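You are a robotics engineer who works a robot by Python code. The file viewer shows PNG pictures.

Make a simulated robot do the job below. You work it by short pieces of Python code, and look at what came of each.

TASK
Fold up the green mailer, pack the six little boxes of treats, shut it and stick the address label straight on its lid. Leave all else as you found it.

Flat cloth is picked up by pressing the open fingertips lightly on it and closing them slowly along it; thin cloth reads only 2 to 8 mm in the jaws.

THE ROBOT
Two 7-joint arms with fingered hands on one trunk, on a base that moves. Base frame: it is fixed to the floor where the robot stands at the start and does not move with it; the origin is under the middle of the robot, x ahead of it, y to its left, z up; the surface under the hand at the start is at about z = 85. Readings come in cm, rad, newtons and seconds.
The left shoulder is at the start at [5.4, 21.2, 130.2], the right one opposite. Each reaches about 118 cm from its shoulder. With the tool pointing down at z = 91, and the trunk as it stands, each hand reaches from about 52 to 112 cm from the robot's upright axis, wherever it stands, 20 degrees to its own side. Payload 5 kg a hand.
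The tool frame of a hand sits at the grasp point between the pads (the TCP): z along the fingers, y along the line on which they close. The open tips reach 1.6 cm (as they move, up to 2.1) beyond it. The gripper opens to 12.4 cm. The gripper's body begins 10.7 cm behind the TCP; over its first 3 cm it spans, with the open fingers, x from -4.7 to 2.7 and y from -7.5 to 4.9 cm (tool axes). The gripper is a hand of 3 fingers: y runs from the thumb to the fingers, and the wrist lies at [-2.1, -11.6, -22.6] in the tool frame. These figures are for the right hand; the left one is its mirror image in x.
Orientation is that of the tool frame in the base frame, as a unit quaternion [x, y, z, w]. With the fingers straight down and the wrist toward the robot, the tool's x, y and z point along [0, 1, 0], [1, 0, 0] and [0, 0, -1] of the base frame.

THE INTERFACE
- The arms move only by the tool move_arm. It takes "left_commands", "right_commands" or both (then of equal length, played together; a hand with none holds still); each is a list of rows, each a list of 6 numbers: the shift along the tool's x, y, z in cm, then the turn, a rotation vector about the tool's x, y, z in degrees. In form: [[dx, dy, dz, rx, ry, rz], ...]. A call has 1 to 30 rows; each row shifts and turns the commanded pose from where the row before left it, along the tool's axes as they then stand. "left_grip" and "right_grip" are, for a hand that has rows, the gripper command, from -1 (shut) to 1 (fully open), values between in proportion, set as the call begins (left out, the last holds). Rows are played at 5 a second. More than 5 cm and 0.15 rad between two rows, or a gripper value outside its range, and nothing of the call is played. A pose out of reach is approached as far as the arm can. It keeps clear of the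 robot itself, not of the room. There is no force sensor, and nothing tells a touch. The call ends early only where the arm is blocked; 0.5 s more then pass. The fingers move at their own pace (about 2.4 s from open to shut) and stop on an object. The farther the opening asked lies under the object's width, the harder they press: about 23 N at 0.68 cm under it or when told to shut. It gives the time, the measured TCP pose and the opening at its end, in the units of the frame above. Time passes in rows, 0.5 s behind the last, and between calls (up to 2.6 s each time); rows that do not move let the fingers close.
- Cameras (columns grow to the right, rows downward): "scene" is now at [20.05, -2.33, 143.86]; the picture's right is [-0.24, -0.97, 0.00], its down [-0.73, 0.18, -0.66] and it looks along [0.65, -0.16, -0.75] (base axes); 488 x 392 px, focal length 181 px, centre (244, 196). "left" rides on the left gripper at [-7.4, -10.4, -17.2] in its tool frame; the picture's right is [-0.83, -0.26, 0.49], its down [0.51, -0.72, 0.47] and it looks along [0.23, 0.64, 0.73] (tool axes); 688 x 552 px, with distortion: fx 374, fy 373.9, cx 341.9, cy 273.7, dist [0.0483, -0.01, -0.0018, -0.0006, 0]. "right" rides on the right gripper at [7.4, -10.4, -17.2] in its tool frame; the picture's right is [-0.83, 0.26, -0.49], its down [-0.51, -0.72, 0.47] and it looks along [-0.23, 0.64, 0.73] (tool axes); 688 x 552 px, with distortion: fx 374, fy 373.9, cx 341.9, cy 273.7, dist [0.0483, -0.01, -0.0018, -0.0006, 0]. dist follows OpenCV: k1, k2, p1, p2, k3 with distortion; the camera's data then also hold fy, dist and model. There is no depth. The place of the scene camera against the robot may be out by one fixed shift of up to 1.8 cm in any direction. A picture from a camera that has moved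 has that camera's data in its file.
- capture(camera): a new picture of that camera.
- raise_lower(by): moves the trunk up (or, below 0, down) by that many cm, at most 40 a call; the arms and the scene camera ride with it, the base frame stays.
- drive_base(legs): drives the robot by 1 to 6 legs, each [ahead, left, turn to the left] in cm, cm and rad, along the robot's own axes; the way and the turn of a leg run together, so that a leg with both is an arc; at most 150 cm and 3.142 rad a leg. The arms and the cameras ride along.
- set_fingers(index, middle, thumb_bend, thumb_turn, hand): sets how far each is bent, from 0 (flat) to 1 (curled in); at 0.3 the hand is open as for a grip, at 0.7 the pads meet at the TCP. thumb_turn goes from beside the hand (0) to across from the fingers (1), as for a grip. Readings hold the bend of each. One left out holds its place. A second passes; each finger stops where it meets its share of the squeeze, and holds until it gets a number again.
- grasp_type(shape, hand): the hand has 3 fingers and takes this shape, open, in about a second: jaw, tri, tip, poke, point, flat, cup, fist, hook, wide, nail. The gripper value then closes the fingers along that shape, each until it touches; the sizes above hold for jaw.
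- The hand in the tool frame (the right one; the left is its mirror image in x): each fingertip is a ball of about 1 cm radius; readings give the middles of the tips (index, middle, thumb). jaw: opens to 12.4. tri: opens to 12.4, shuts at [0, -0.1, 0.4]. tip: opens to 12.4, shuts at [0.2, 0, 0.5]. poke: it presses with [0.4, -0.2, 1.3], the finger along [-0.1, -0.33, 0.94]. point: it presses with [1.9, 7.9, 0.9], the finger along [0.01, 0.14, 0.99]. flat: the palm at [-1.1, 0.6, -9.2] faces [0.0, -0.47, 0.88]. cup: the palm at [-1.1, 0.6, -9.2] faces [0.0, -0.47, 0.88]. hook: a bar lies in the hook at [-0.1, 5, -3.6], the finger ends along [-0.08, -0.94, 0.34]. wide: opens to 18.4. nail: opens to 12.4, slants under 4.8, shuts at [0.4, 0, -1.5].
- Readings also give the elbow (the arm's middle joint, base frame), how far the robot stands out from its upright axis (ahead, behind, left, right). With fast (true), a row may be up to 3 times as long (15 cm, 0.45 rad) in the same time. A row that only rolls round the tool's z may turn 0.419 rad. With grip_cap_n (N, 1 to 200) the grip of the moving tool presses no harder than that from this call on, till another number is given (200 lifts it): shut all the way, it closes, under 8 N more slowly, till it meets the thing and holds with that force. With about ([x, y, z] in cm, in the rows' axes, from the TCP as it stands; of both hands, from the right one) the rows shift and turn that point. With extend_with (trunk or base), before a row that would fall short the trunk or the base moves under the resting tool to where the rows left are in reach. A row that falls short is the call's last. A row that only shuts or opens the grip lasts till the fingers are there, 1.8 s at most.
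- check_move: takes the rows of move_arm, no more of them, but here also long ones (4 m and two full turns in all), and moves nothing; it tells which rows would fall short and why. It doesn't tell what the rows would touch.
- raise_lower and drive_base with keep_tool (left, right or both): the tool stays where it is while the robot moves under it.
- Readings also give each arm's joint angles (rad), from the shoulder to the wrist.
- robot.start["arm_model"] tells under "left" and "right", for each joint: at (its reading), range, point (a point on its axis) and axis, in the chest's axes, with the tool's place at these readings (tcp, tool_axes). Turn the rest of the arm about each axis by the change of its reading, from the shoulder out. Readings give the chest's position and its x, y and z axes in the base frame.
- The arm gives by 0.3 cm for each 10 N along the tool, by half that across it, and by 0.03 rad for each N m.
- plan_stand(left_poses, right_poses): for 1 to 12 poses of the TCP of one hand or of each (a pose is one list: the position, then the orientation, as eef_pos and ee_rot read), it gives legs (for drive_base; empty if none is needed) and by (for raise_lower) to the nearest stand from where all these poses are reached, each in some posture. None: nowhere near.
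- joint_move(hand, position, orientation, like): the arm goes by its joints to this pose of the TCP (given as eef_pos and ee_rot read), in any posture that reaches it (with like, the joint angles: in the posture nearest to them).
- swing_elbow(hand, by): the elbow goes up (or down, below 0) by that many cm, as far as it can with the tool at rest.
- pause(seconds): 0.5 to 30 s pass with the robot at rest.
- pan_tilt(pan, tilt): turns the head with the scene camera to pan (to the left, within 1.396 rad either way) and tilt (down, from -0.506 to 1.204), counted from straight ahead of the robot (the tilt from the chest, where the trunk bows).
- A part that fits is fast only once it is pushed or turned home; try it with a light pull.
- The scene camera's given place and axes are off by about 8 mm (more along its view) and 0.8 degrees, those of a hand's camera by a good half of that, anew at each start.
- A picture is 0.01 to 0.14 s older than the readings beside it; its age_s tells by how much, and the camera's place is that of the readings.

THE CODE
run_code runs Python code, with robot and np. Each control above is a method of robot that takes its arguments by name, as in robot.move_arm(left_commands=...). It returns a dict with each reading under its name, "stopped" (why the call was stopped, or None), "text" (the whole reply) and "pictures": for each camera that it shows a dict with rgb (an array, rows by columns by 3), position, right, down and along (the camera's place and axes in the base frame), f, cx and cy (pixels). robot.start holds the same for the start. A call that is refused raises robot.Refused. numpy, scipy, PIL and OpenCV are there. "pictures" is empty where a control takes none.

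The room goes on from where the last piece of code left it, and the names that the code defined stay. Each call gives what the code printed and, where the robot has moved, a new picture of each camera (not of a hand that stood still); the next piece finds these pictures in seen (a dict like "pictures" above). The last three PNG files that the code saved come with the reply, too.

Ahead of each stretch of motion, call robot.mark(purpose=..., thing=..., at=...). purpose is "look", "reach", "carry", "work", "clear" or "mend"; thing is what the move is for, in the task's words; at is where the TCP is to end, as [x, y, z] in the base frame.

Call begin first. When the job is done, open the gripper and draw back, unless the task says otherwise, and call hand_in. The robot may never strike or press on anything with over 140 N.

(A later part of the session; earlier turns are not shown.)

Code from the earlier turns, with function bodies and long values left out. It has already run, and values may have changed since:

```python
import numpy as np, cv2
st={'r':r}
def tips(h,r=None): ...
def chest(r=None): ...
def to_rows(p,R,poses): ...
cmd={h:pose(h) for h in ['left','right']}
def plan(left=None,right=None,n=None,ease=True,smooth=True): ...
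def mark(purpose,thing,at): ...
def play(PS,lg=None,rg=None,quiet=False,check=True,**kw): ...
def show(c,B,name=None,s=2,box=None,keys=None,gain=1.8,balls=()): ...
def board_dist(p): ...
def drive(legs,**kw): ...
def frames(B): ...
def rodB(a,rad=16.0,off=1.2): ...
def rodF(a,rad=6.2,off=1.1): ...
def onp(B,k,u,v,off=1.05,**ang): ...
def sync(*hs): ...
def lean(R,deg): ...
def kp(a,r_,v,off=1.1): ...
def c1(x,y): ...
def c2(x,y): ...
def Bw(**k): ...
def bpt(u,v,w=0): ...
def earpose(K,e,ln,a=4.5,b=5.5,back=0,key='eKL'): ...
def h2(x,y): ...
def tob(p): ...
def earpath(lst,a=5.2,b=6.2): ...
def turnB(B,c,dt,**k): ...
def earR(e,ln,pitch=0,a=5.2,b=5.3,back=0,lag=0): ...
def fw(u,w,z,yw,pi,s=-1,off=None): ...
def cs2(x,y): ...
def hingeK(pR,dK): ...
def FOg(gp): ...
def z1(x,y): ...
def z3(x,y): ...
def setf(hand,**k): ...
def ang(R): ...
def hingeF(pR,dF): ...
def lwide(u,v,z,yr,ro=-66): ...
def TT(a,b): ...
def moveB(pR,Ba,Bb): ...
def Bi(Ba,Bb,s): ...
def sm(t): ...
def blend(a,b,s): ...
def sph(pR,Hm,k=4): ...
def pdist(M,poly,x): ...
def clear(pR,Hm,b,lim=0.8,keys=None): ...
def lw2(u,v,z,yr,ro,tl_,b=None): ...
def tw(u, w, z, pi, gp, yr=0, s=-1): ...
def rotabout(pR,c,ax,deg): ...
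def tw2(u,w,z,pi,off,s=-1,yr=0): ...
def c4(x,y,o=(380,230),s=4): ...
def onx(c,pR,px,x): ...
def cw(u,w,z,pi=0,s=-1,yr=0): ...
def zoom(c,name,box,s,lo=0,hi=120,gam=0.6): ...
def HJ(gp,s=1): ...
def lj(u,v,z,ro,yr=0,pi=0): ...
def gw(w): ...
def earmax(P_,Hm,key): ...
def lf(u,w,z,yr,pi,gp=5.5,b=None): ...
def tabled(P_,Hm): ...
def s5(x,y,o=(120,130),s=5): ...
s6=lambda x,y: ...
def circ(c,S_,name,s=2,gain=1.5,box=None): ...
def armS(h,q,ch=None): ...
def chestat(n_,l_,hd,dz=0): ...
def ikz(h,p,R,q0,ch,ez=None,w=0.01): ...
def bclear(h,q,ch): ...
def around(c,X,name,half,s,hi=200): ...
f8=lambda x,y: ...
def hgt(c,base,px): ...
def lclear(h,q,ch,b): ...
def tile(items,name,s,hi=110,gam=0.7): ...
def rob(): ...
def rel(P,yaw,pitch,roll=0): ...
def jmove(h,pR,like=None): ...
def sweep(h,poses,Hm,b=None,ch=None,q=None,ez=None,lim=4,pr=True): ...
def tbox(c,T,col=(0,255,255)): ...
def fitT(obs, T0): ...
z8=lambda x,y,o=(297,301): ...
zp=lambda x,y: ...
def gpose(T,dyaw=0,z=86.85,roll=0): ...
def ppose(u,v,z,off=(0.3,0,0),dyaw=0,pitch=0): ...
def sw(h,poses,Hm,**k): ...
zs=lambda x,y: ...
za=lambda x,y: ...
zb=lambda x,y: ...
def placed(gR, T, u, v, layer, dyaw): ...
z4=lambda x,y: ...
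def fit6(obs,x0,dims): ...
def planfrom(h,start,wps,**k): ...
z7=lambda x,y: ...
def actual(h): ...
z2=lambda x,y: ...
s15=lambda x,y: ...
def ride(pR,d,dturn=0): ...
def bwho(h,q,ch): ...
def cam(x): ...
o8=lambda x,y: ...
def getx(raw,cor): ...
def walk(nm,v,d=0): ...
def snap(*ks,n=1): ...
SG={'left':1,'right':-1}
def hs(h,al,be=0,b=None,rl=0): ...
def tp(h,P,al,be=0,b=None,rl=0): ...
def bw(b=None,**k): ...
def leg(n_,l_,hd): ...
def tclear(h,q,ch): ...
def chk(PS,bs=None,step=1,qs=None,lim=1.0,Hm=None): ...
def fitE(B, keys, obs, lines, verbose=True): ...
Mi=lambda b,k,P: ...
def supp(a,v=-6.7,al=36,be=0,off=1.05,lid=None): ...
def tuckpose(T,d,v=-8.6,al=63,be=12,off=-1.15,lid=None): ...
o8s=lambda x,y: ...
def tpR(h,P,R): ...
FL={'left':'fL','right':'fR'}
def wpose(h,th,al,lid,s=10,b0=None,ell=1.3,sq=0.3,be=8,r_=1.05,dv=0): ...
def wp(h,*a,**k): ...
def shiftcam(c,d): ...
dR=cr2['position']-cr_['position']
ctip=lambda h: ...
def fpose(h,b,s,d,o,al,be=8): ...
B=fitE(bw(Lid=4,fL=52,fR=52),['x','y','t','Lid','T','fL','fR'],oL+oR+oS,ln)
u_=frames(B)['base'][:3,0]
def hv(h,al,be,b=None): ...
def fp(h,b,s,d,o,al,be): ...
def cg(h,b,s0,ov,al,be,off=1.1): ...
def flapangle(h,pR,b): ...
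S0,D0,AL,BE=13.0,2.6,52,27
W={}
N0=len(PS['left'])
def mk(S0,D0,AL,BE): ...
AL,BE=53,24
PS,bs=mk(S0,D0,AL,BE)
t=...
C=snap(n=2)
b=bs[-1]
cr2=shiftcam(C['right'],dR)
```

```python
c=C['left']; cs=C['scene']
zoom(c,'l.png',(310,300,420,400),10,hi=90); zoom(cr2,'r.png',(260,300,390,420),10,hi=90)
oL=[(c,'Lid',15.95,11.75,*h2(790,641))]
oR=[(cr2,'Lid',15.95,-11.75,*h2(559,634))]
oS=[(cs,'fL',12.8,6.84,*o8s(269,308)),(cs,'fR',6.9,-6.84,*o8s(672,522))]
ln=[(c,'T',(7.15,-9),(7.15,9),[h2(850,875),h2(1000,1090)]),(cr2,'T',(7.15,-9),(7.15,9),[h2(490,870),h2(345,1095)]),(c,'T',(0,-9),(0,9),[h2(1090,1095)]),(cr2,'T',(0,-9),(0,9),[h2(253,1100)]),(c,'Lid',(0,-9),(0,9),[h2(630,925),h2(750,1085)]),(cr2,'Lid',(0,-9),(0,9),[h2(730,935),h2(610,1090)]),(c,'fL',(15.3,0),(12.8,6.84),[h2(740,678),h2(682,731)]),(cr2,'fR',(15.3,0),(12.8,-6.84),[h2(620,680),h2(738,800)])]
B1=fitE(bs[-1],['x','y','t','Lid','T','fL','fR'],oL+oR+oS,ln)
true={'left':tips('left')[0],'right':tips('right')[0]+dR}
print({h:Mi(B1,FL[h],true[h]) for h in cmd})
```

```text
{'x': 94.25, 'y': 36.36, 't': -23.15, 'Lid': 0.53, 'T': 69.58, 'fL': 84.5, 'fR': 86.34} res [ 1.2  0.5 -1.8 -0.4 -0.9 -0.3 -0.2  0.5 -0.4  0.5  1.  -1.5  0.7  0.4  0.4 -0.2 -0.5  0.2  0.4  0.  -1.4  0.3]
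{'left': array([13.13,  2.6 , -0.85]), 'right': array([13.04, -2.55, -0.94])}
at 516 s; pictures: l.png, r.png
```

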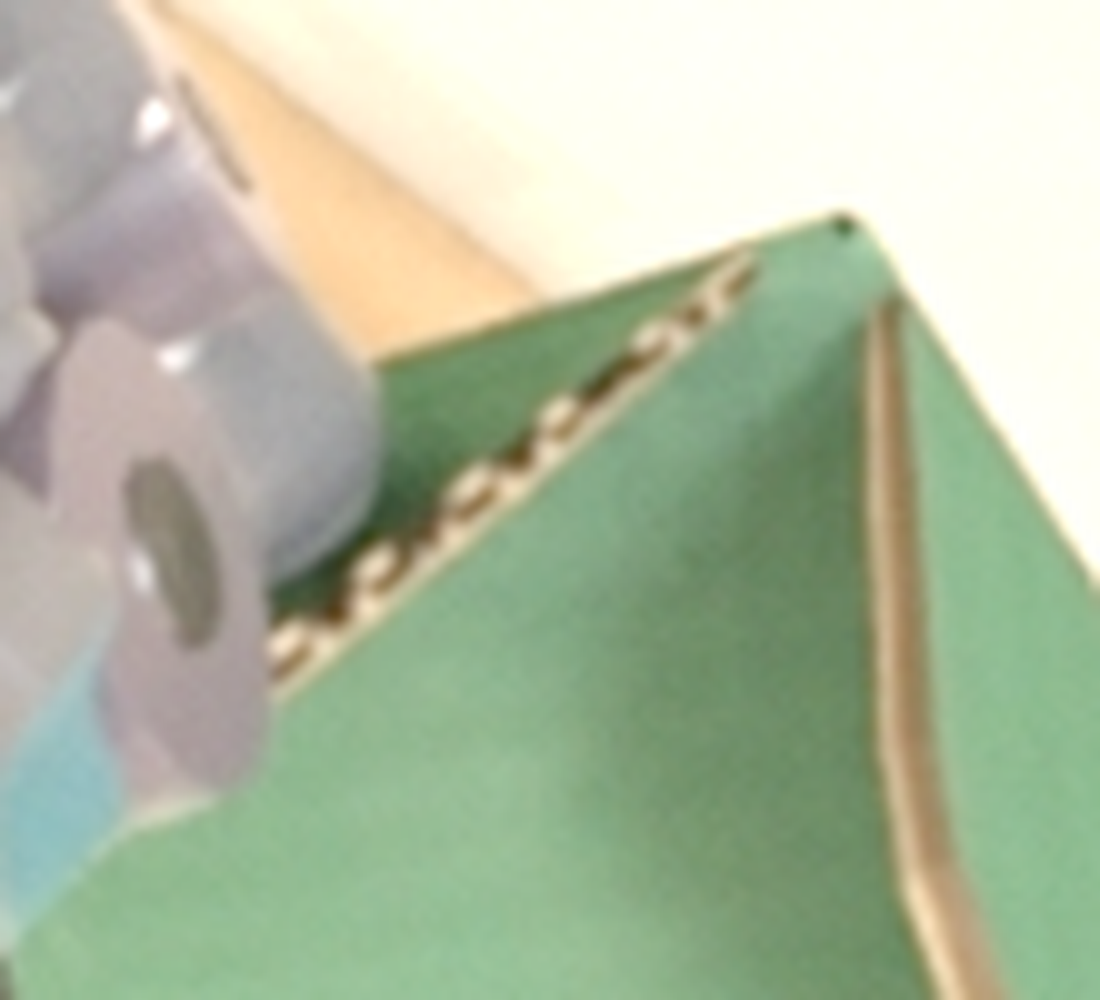

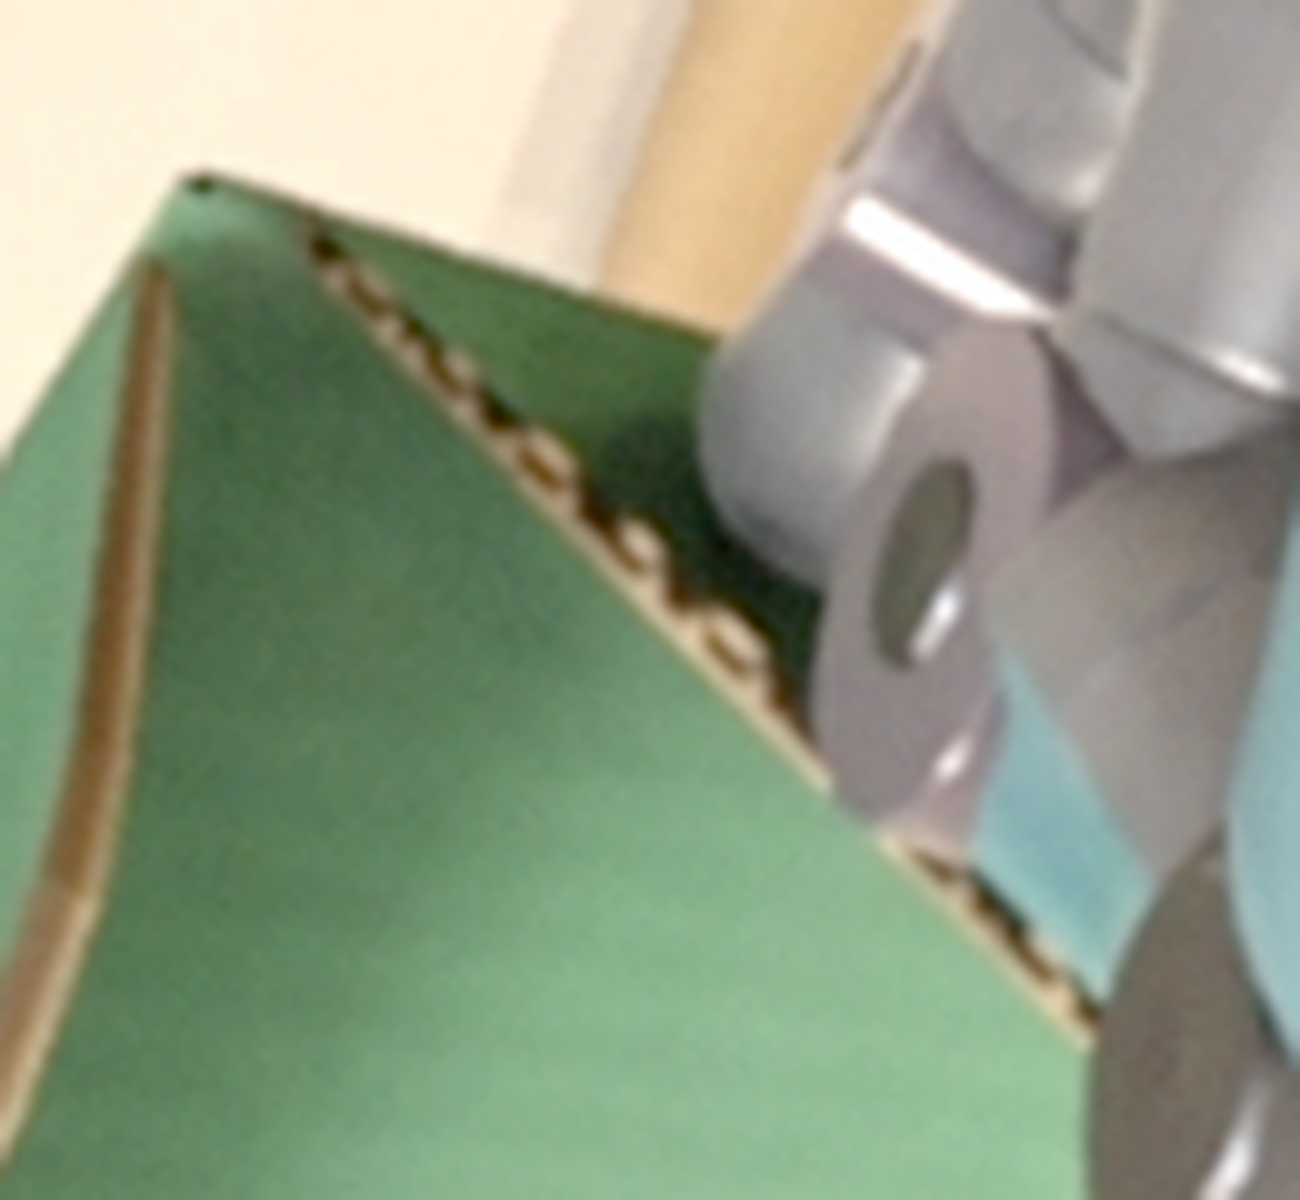

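```python
B=dict(B1)
loc={h:Mi(B,FL[h],true[h]) for h in cmd}; OFF={h:ctip(h)-true[h] for h in cmd}; print(OFF)
seq=[(4,0),(9,0.1),(14,0.35),(19,0.7),(24,1)]
PS={h:[] for h in cmd}; bs=[]
for lid,f_ in seq:
    b=bw(Lid=lid,fL=B['fL']+(92.5-B['fL'])*f_,fR=B['fR']+(92.5-B['fR'])*f_); bs.append(b)
    for h in cmd: PS[h].append(fp(h,b,loc[h][0],abs(loc[h][1]),-loc[h][2],AL,BE-lid*0.3))
mark('work','lid of the green mailer',PS['left'][-1][0])
play(PS)
C=snap(n=2); b=bs[-1]; cr2=shiftcam(C['right'],dR); show(cr2,b,'r.png',2,gain=2.0); show(C['left'],b,'l.png',2,gain=2.0); show(C['scene'],b,'s.png',8,box=(170,150,300,270),gain=2)
```

```text
{'left': array([ 0.32, -0.55, -0.1 ]), 'right': array([ 0.26,  0.17, -0.37])}
rows 5
left p [ 99.48  47.74 103.82] dev [-0.32  0.35  0.11] rot [-0.06  0.11  0.93] gap 0.0 poke elbow [ 45.99  83.14 125.72] 
   tips [[99.85, 47.31, 104.18], [97.37, 53.25, 103.71], [98.12, 52.29, 105.63]] tool [[-0.49, 0.15, 0.43], [1.27, -0.47, -5.75], [-0.87, -0.48, -4.99]] 
   q [1.815, 0.944, -1.876, 1.513, 0.529, 0.206, 2.587]
right p [ 89.68  24.41 103.65] dev [-0.06 -0.2   0.34] rot [ 0.08  0.03 -0.11] gap 0.01 poke elbow [41.95 -9.13 88.05] 
   tips [[90.17, 24.47, 103.93], [84.33, 21.98, 103.45], [85.46, 22.18, 105.43]] tool [[0.39, 0.11, 0.4], [-1.33, -0.36, -5.71], [0.84, -0.47, -5.0]] 
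   q [0.723, 0.314, -0.698, 2.086, -0.543, -1.354, 2.571]
at 518 s; pictures: scene, right, left, r.png, l.png, s.png
```

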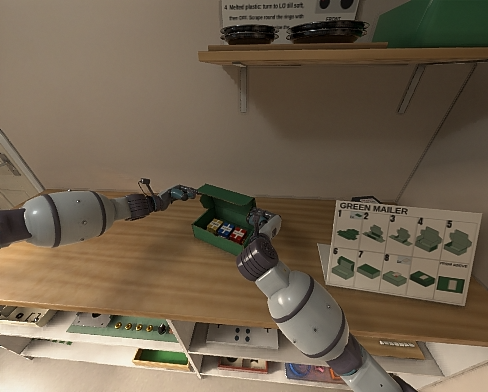

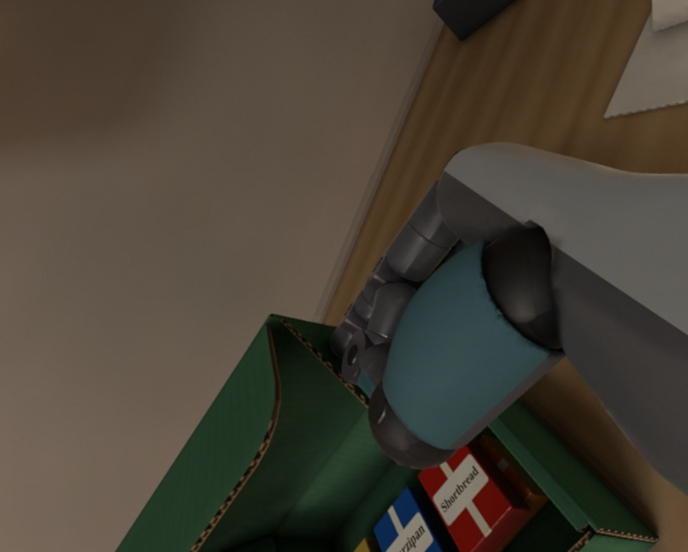

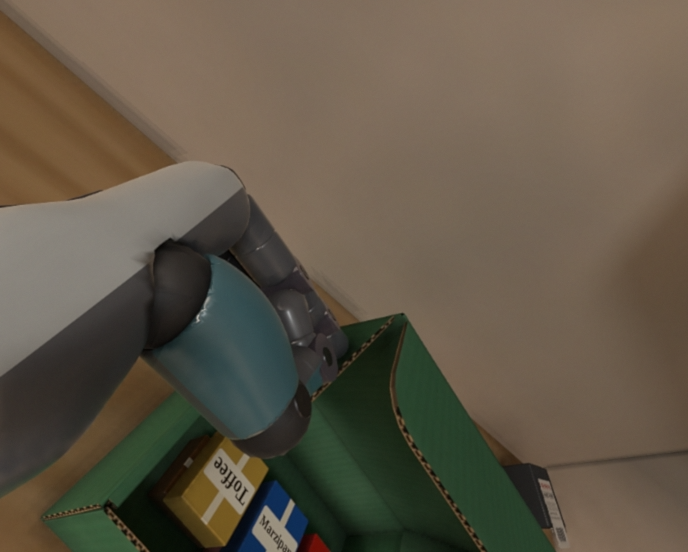

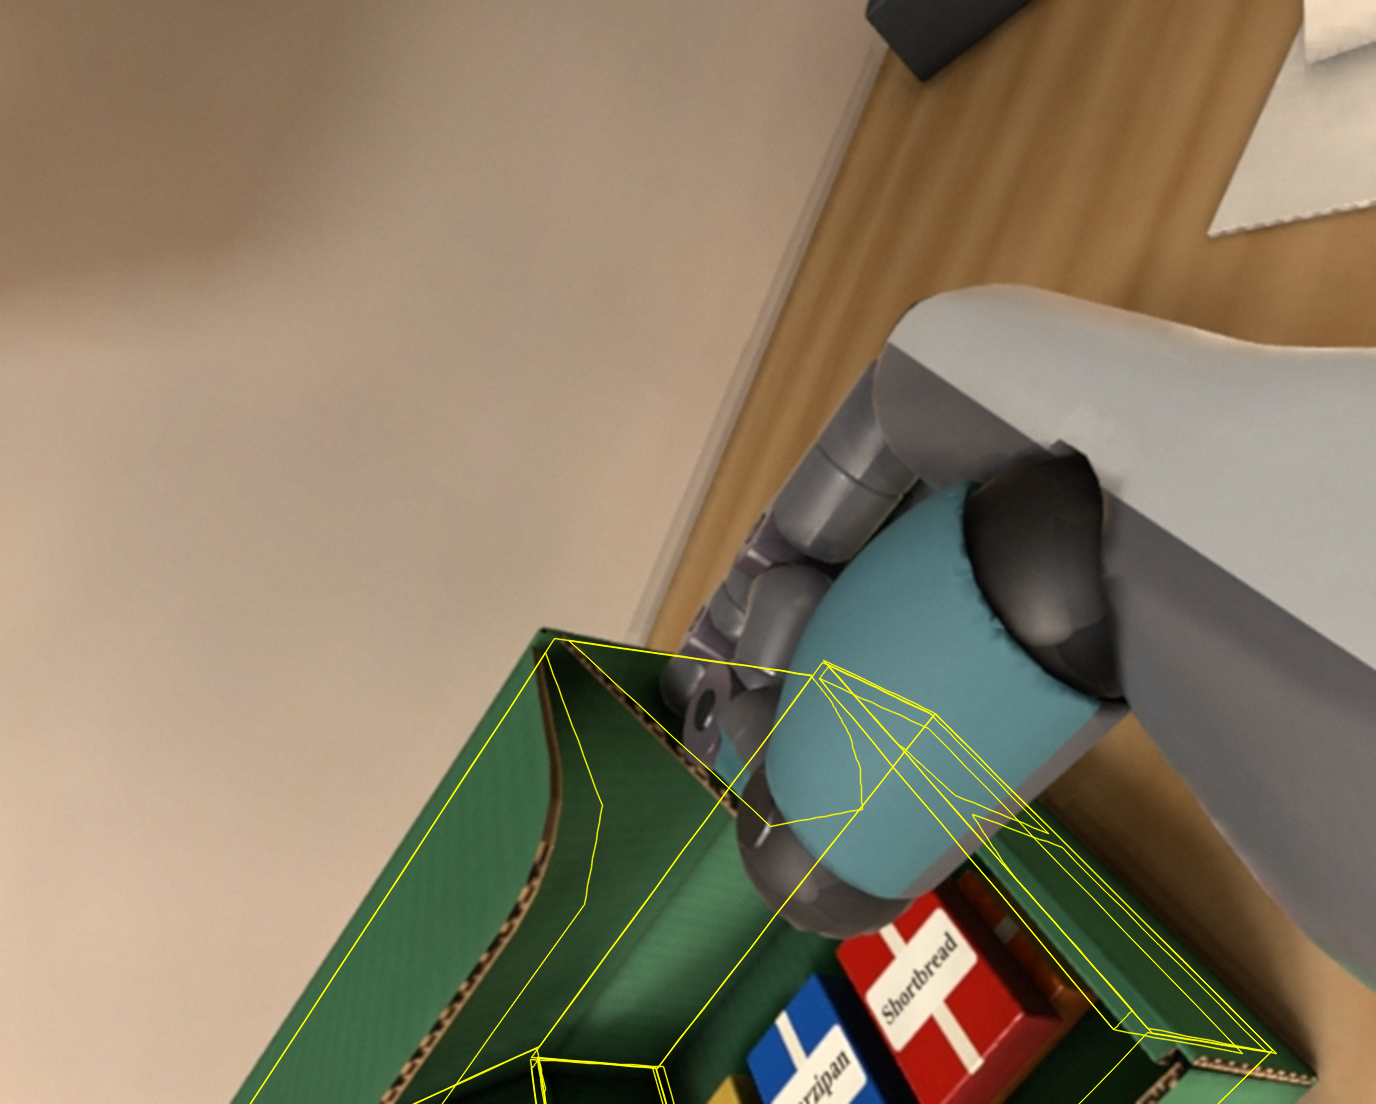

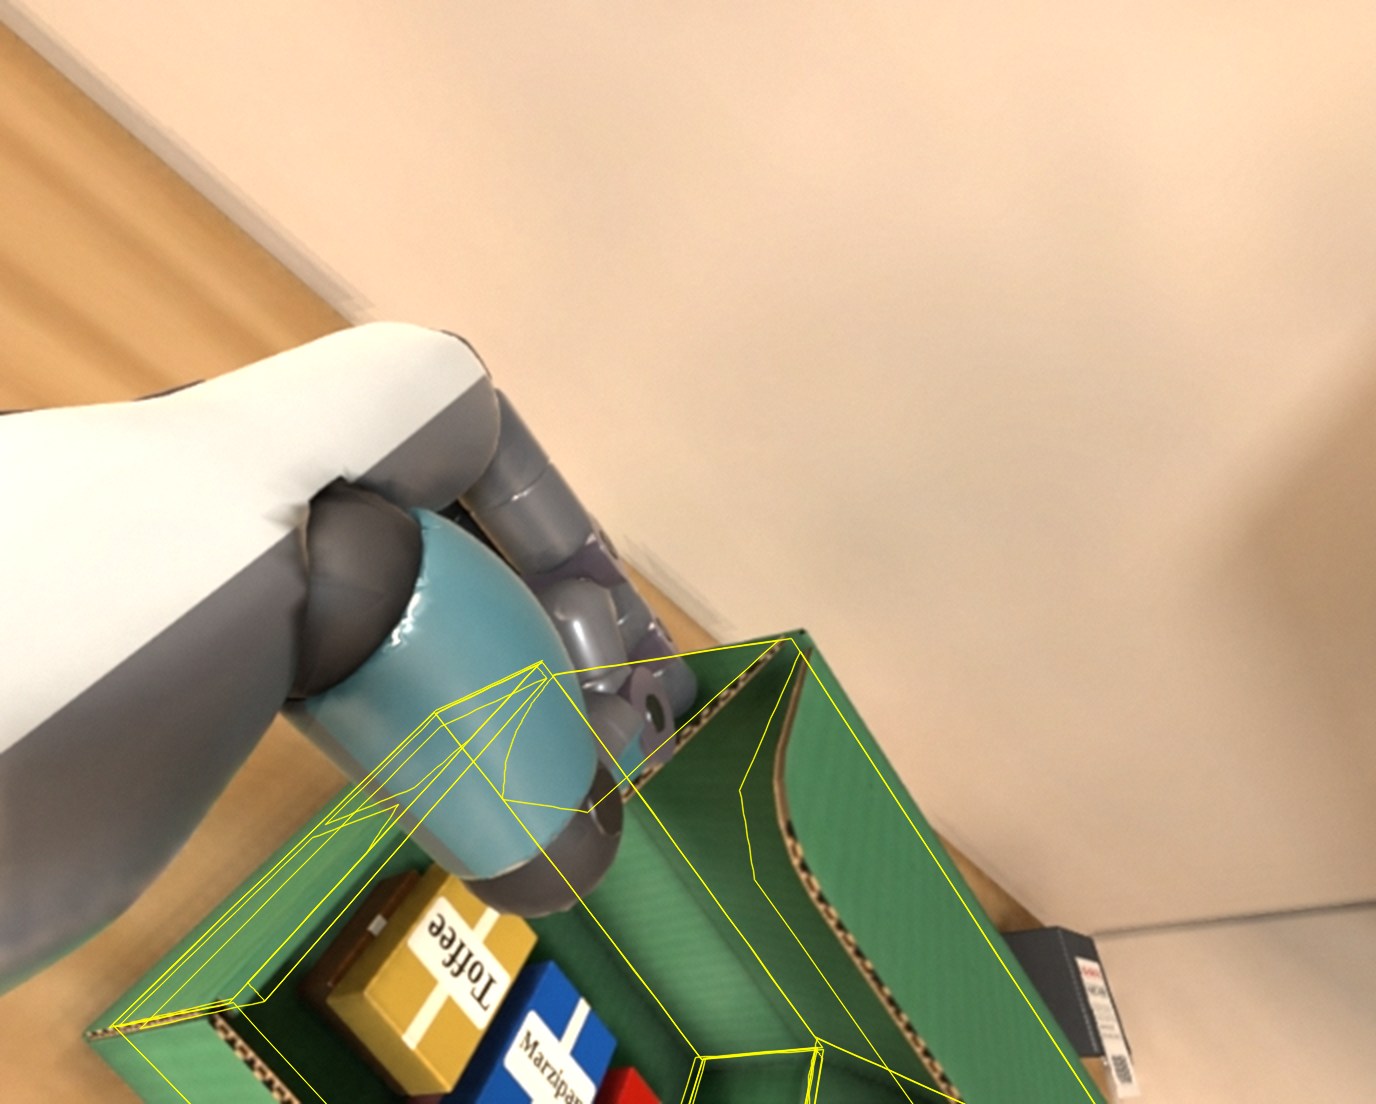

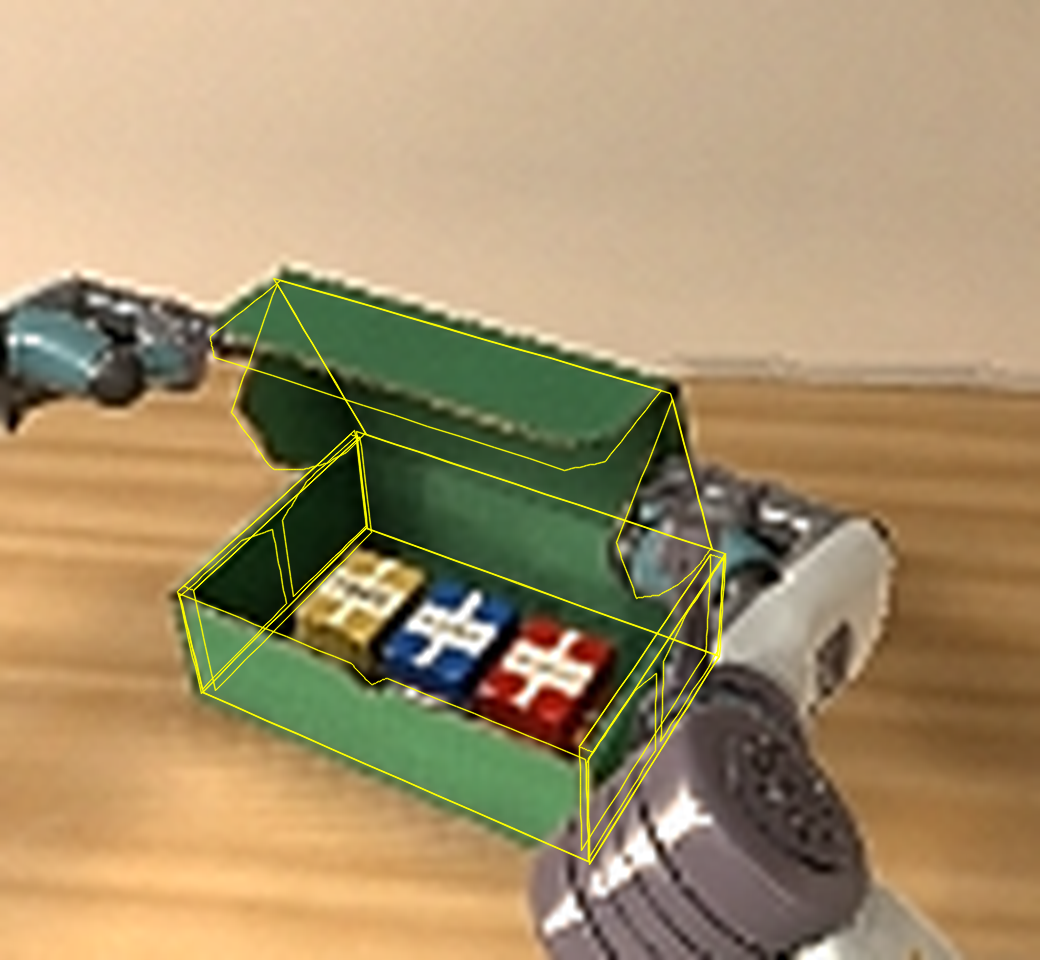

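```python
c=C['left']; cs=C['scene']
oL=[(c,'Lid',15.95,11.75,*h2(803,629)),(c,'F',0,12.85,*h2(84,1034)),(c,'F',-7.9,12.7,*h2(212,1008))]
oR=[(cr2,'Lid',15.95,-11.75,*h2(542,628)),(cr2,'F',0,-12.85,*h2(1317,1081)),(cr2,'F',-7.9,-12.7,*h2(1182,1058))]
oS=[(cs,'fL',12.8,6.84,*o8s(238,402)),(cs,'fL',6.9,6.84,*o8s(270,462)),(cs,'fR',12.8,-6.84,*o8s(610,530))]
ln=[(c,'T',(7.15,-9),(7.15,9),[h2(820,900),h2(950,1090)]),(cr2,'T',(7.15,-9),(7.15,9),[h2(510,922),h2(392,1095)]),(c,'T',(0,-9),(0,9),[h2(1108,1100)]),(cr2,'T',(0,-9),(0,9),[h2(232,1100)]),(c,'Lid',(0,-9),(0,9),[h2(690,880),h2(790,1025)]),(cr2,'Lid',(0,-9),(0,9),[h2(670,900),h2(580,1015)]),(c,'fL',(15.3,0),(12.8,6.84),[h2(745,678),h2(628,795)]),(cr2,'fR',(15.3,0),(12.8,-6.84),[h2(610,683),h2(733,805)])]
B1=fitE(bs[-1],['x','y','t','Lid','T','fL','fR'],oL+oR+oS,ln)
true={'left':tips('left')[0],'right':tips('right')[0]+dR}
print({h:Mi(B1,FL[h],true[h]) for h in cmd})
show(cr2,B1,'r.png',1.5,gain=2.0); show(c,B1,'l.png',1.5,gain=2.0); show(cs,B1,'s.png',8,box=(170,150,300,270),gain=2)
```

```text
{'x': 93.59, 'y': 36.61, 't': -23.92, 'Lid': 20.28, 'T': 67.91, 'fL': 94.23, 'fR': 92.22} res [ 2.8 -0.2  1.8  0.2 -1.1  3.6 -0.4  0.7 -4.3 -2.1  0.1  3.8 -0.6 -0.1  0.1  0.3  0.5  0.6 -2.2 -1.4  2.7  0.8  0.5  0.7  0.6 -0.4 -3.3 -2.   0.3
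 -0.  -0.1 -0.1]
{'left': array([12.77,  2.74, -0.78]), 'right': array([12.7 , -2.64, -0.93])}
at 518 s; pictures: r.png, l.png, s.png
```

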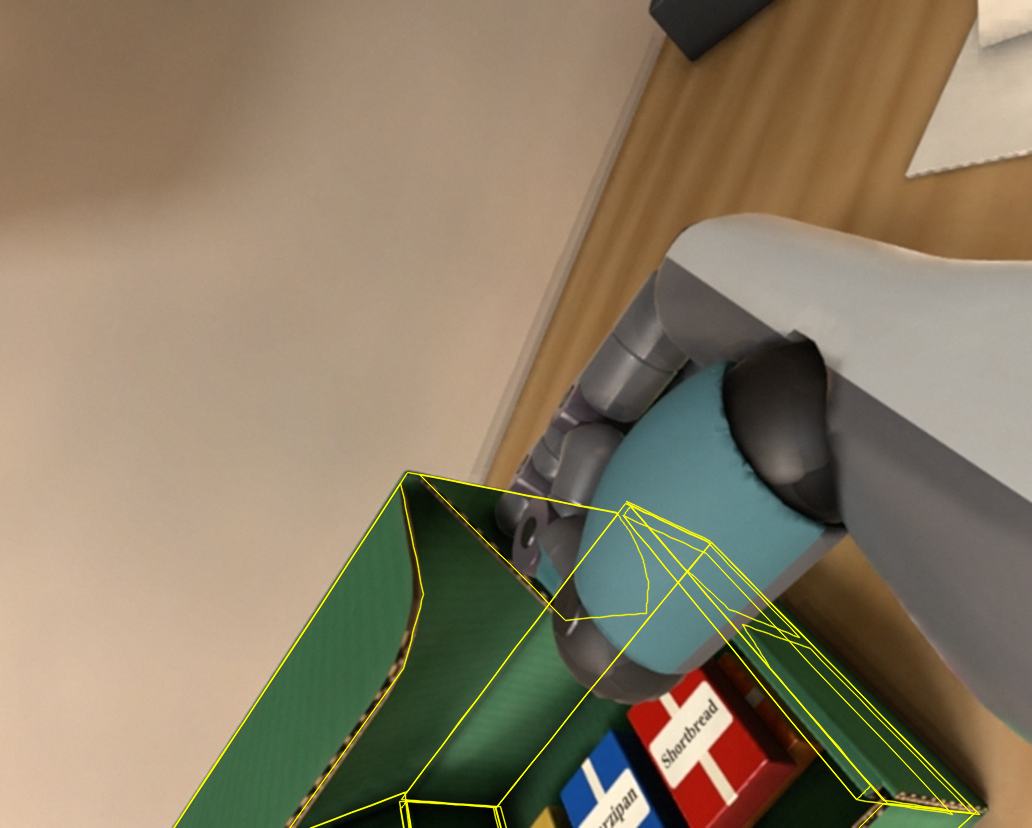

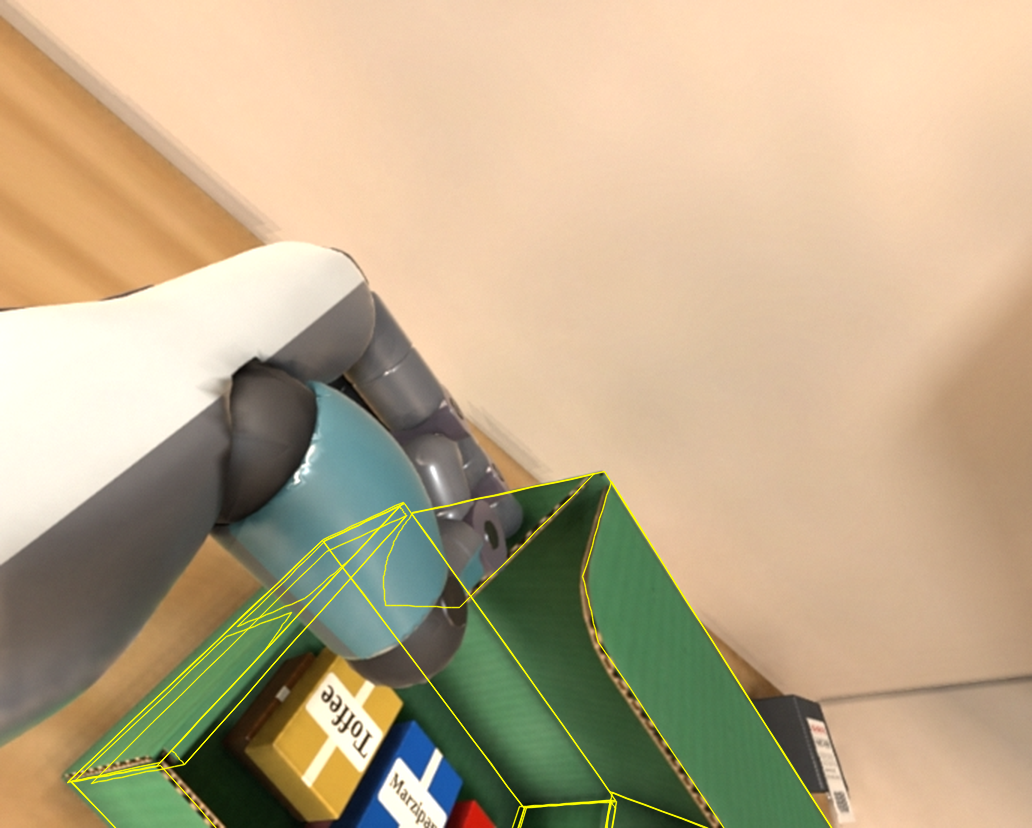

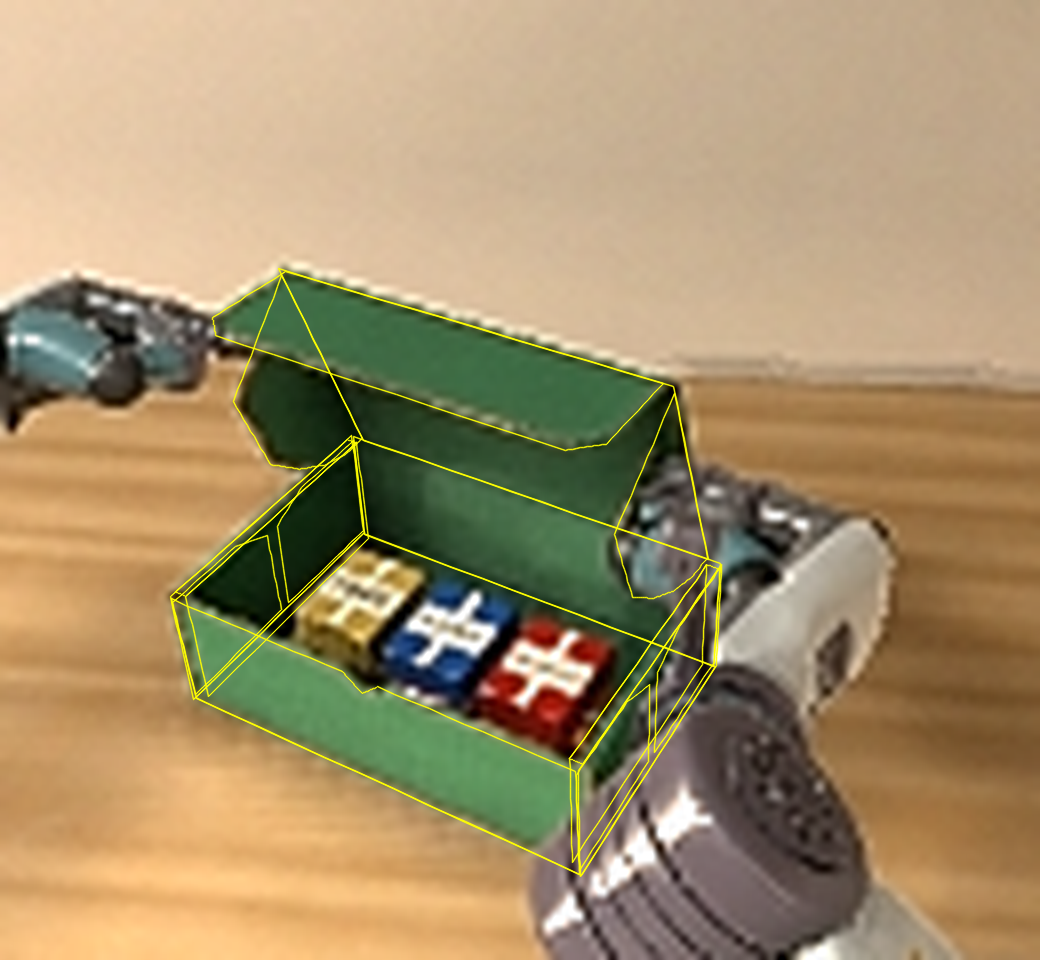

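```python
B=dict(B1)
loc={h:Mi(B,FL[h],true[h]) for h in cmd}; OFF={h:ctip(h)-true[h] for h in cmd}; print(OFF)
BE1=BE-24*0.3
def tilt(l0,l1,n,be0,be1,back=0.0):
    PS={h:[] for h in cmd}; bs=[]
    for i in range(n):
        s_=(i+1)/n; b=bw(Lid=l0+(l1-l0)*s_,x=B['x']+back*s_*u_[0],y=B['y']+back*s_*u_[1]); bs.append(b)
        for h in cmd: PS[h].append(fp(h,b,loc[h][0],abs(loc[h][1]),-loc[h][2],AL,be0+(be1-be0)*s_))
    return PS,bs
PS,bs=tilt(B['Lid'],41,5,BE1,13,0.2)
play(PS)
C=snap(n=2); b=bs[-1]; cr2=shiftcam(C['right'],dR); show(cr2,b,'r.png',2,gain=2.0); show(C['left'],b,'l.png',2,gain=2.0); show(C['scene'],b,'s.png',8,box=(170,150,300,270),gain=2)
```

```text
{'left': array([ 0.26, -0.28, -0.18]), 'right': array([ 0.39,  0.19, -0.48])}
rows 5
left p [ 96.45  49.07 100.44] dev [-0.37  0.35 -0.1 ] rot [ 0.21 -0.32  0.79] gap 0.0 poke elbow [ 42.58  84.3  121.18] 
   tips [[96.69, 48.67, 100.75], [94.44, 54.61, 100.07], [95.08, 53.73, 102.07]] tool [[-0.39, 0.08, 0.4], [1.27, -0.47, -5.75], [-0.88, -0.43, -5.03]] 
   q [1.625, 0.997, -1.703, 1.529, 0.555, 0.262, 2.423]
right p [ 86.77  25.89 100.28] dev [ 0.02 -0.05  0.09] rot [ 0.19 -0.34  0.08] gap 0.01 poke elbow [38.89 -9.02 86.52] 
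   tips [[87.28, 25.96, 100.73], [81.43, 23.51, 99.78], [82.38, 23.73, 101.77]] tool [[0.53, 0.1, 0.41], [-1.33, -0.36, -5.71], [0.78, -0.47, -5.04]] 
   q [0.651, 0.309, -0.764, 2.072, -0.714, -1.309, 2.655]
at 519 s; pictures: scene, right, left, r.png, l.png, s.png
```

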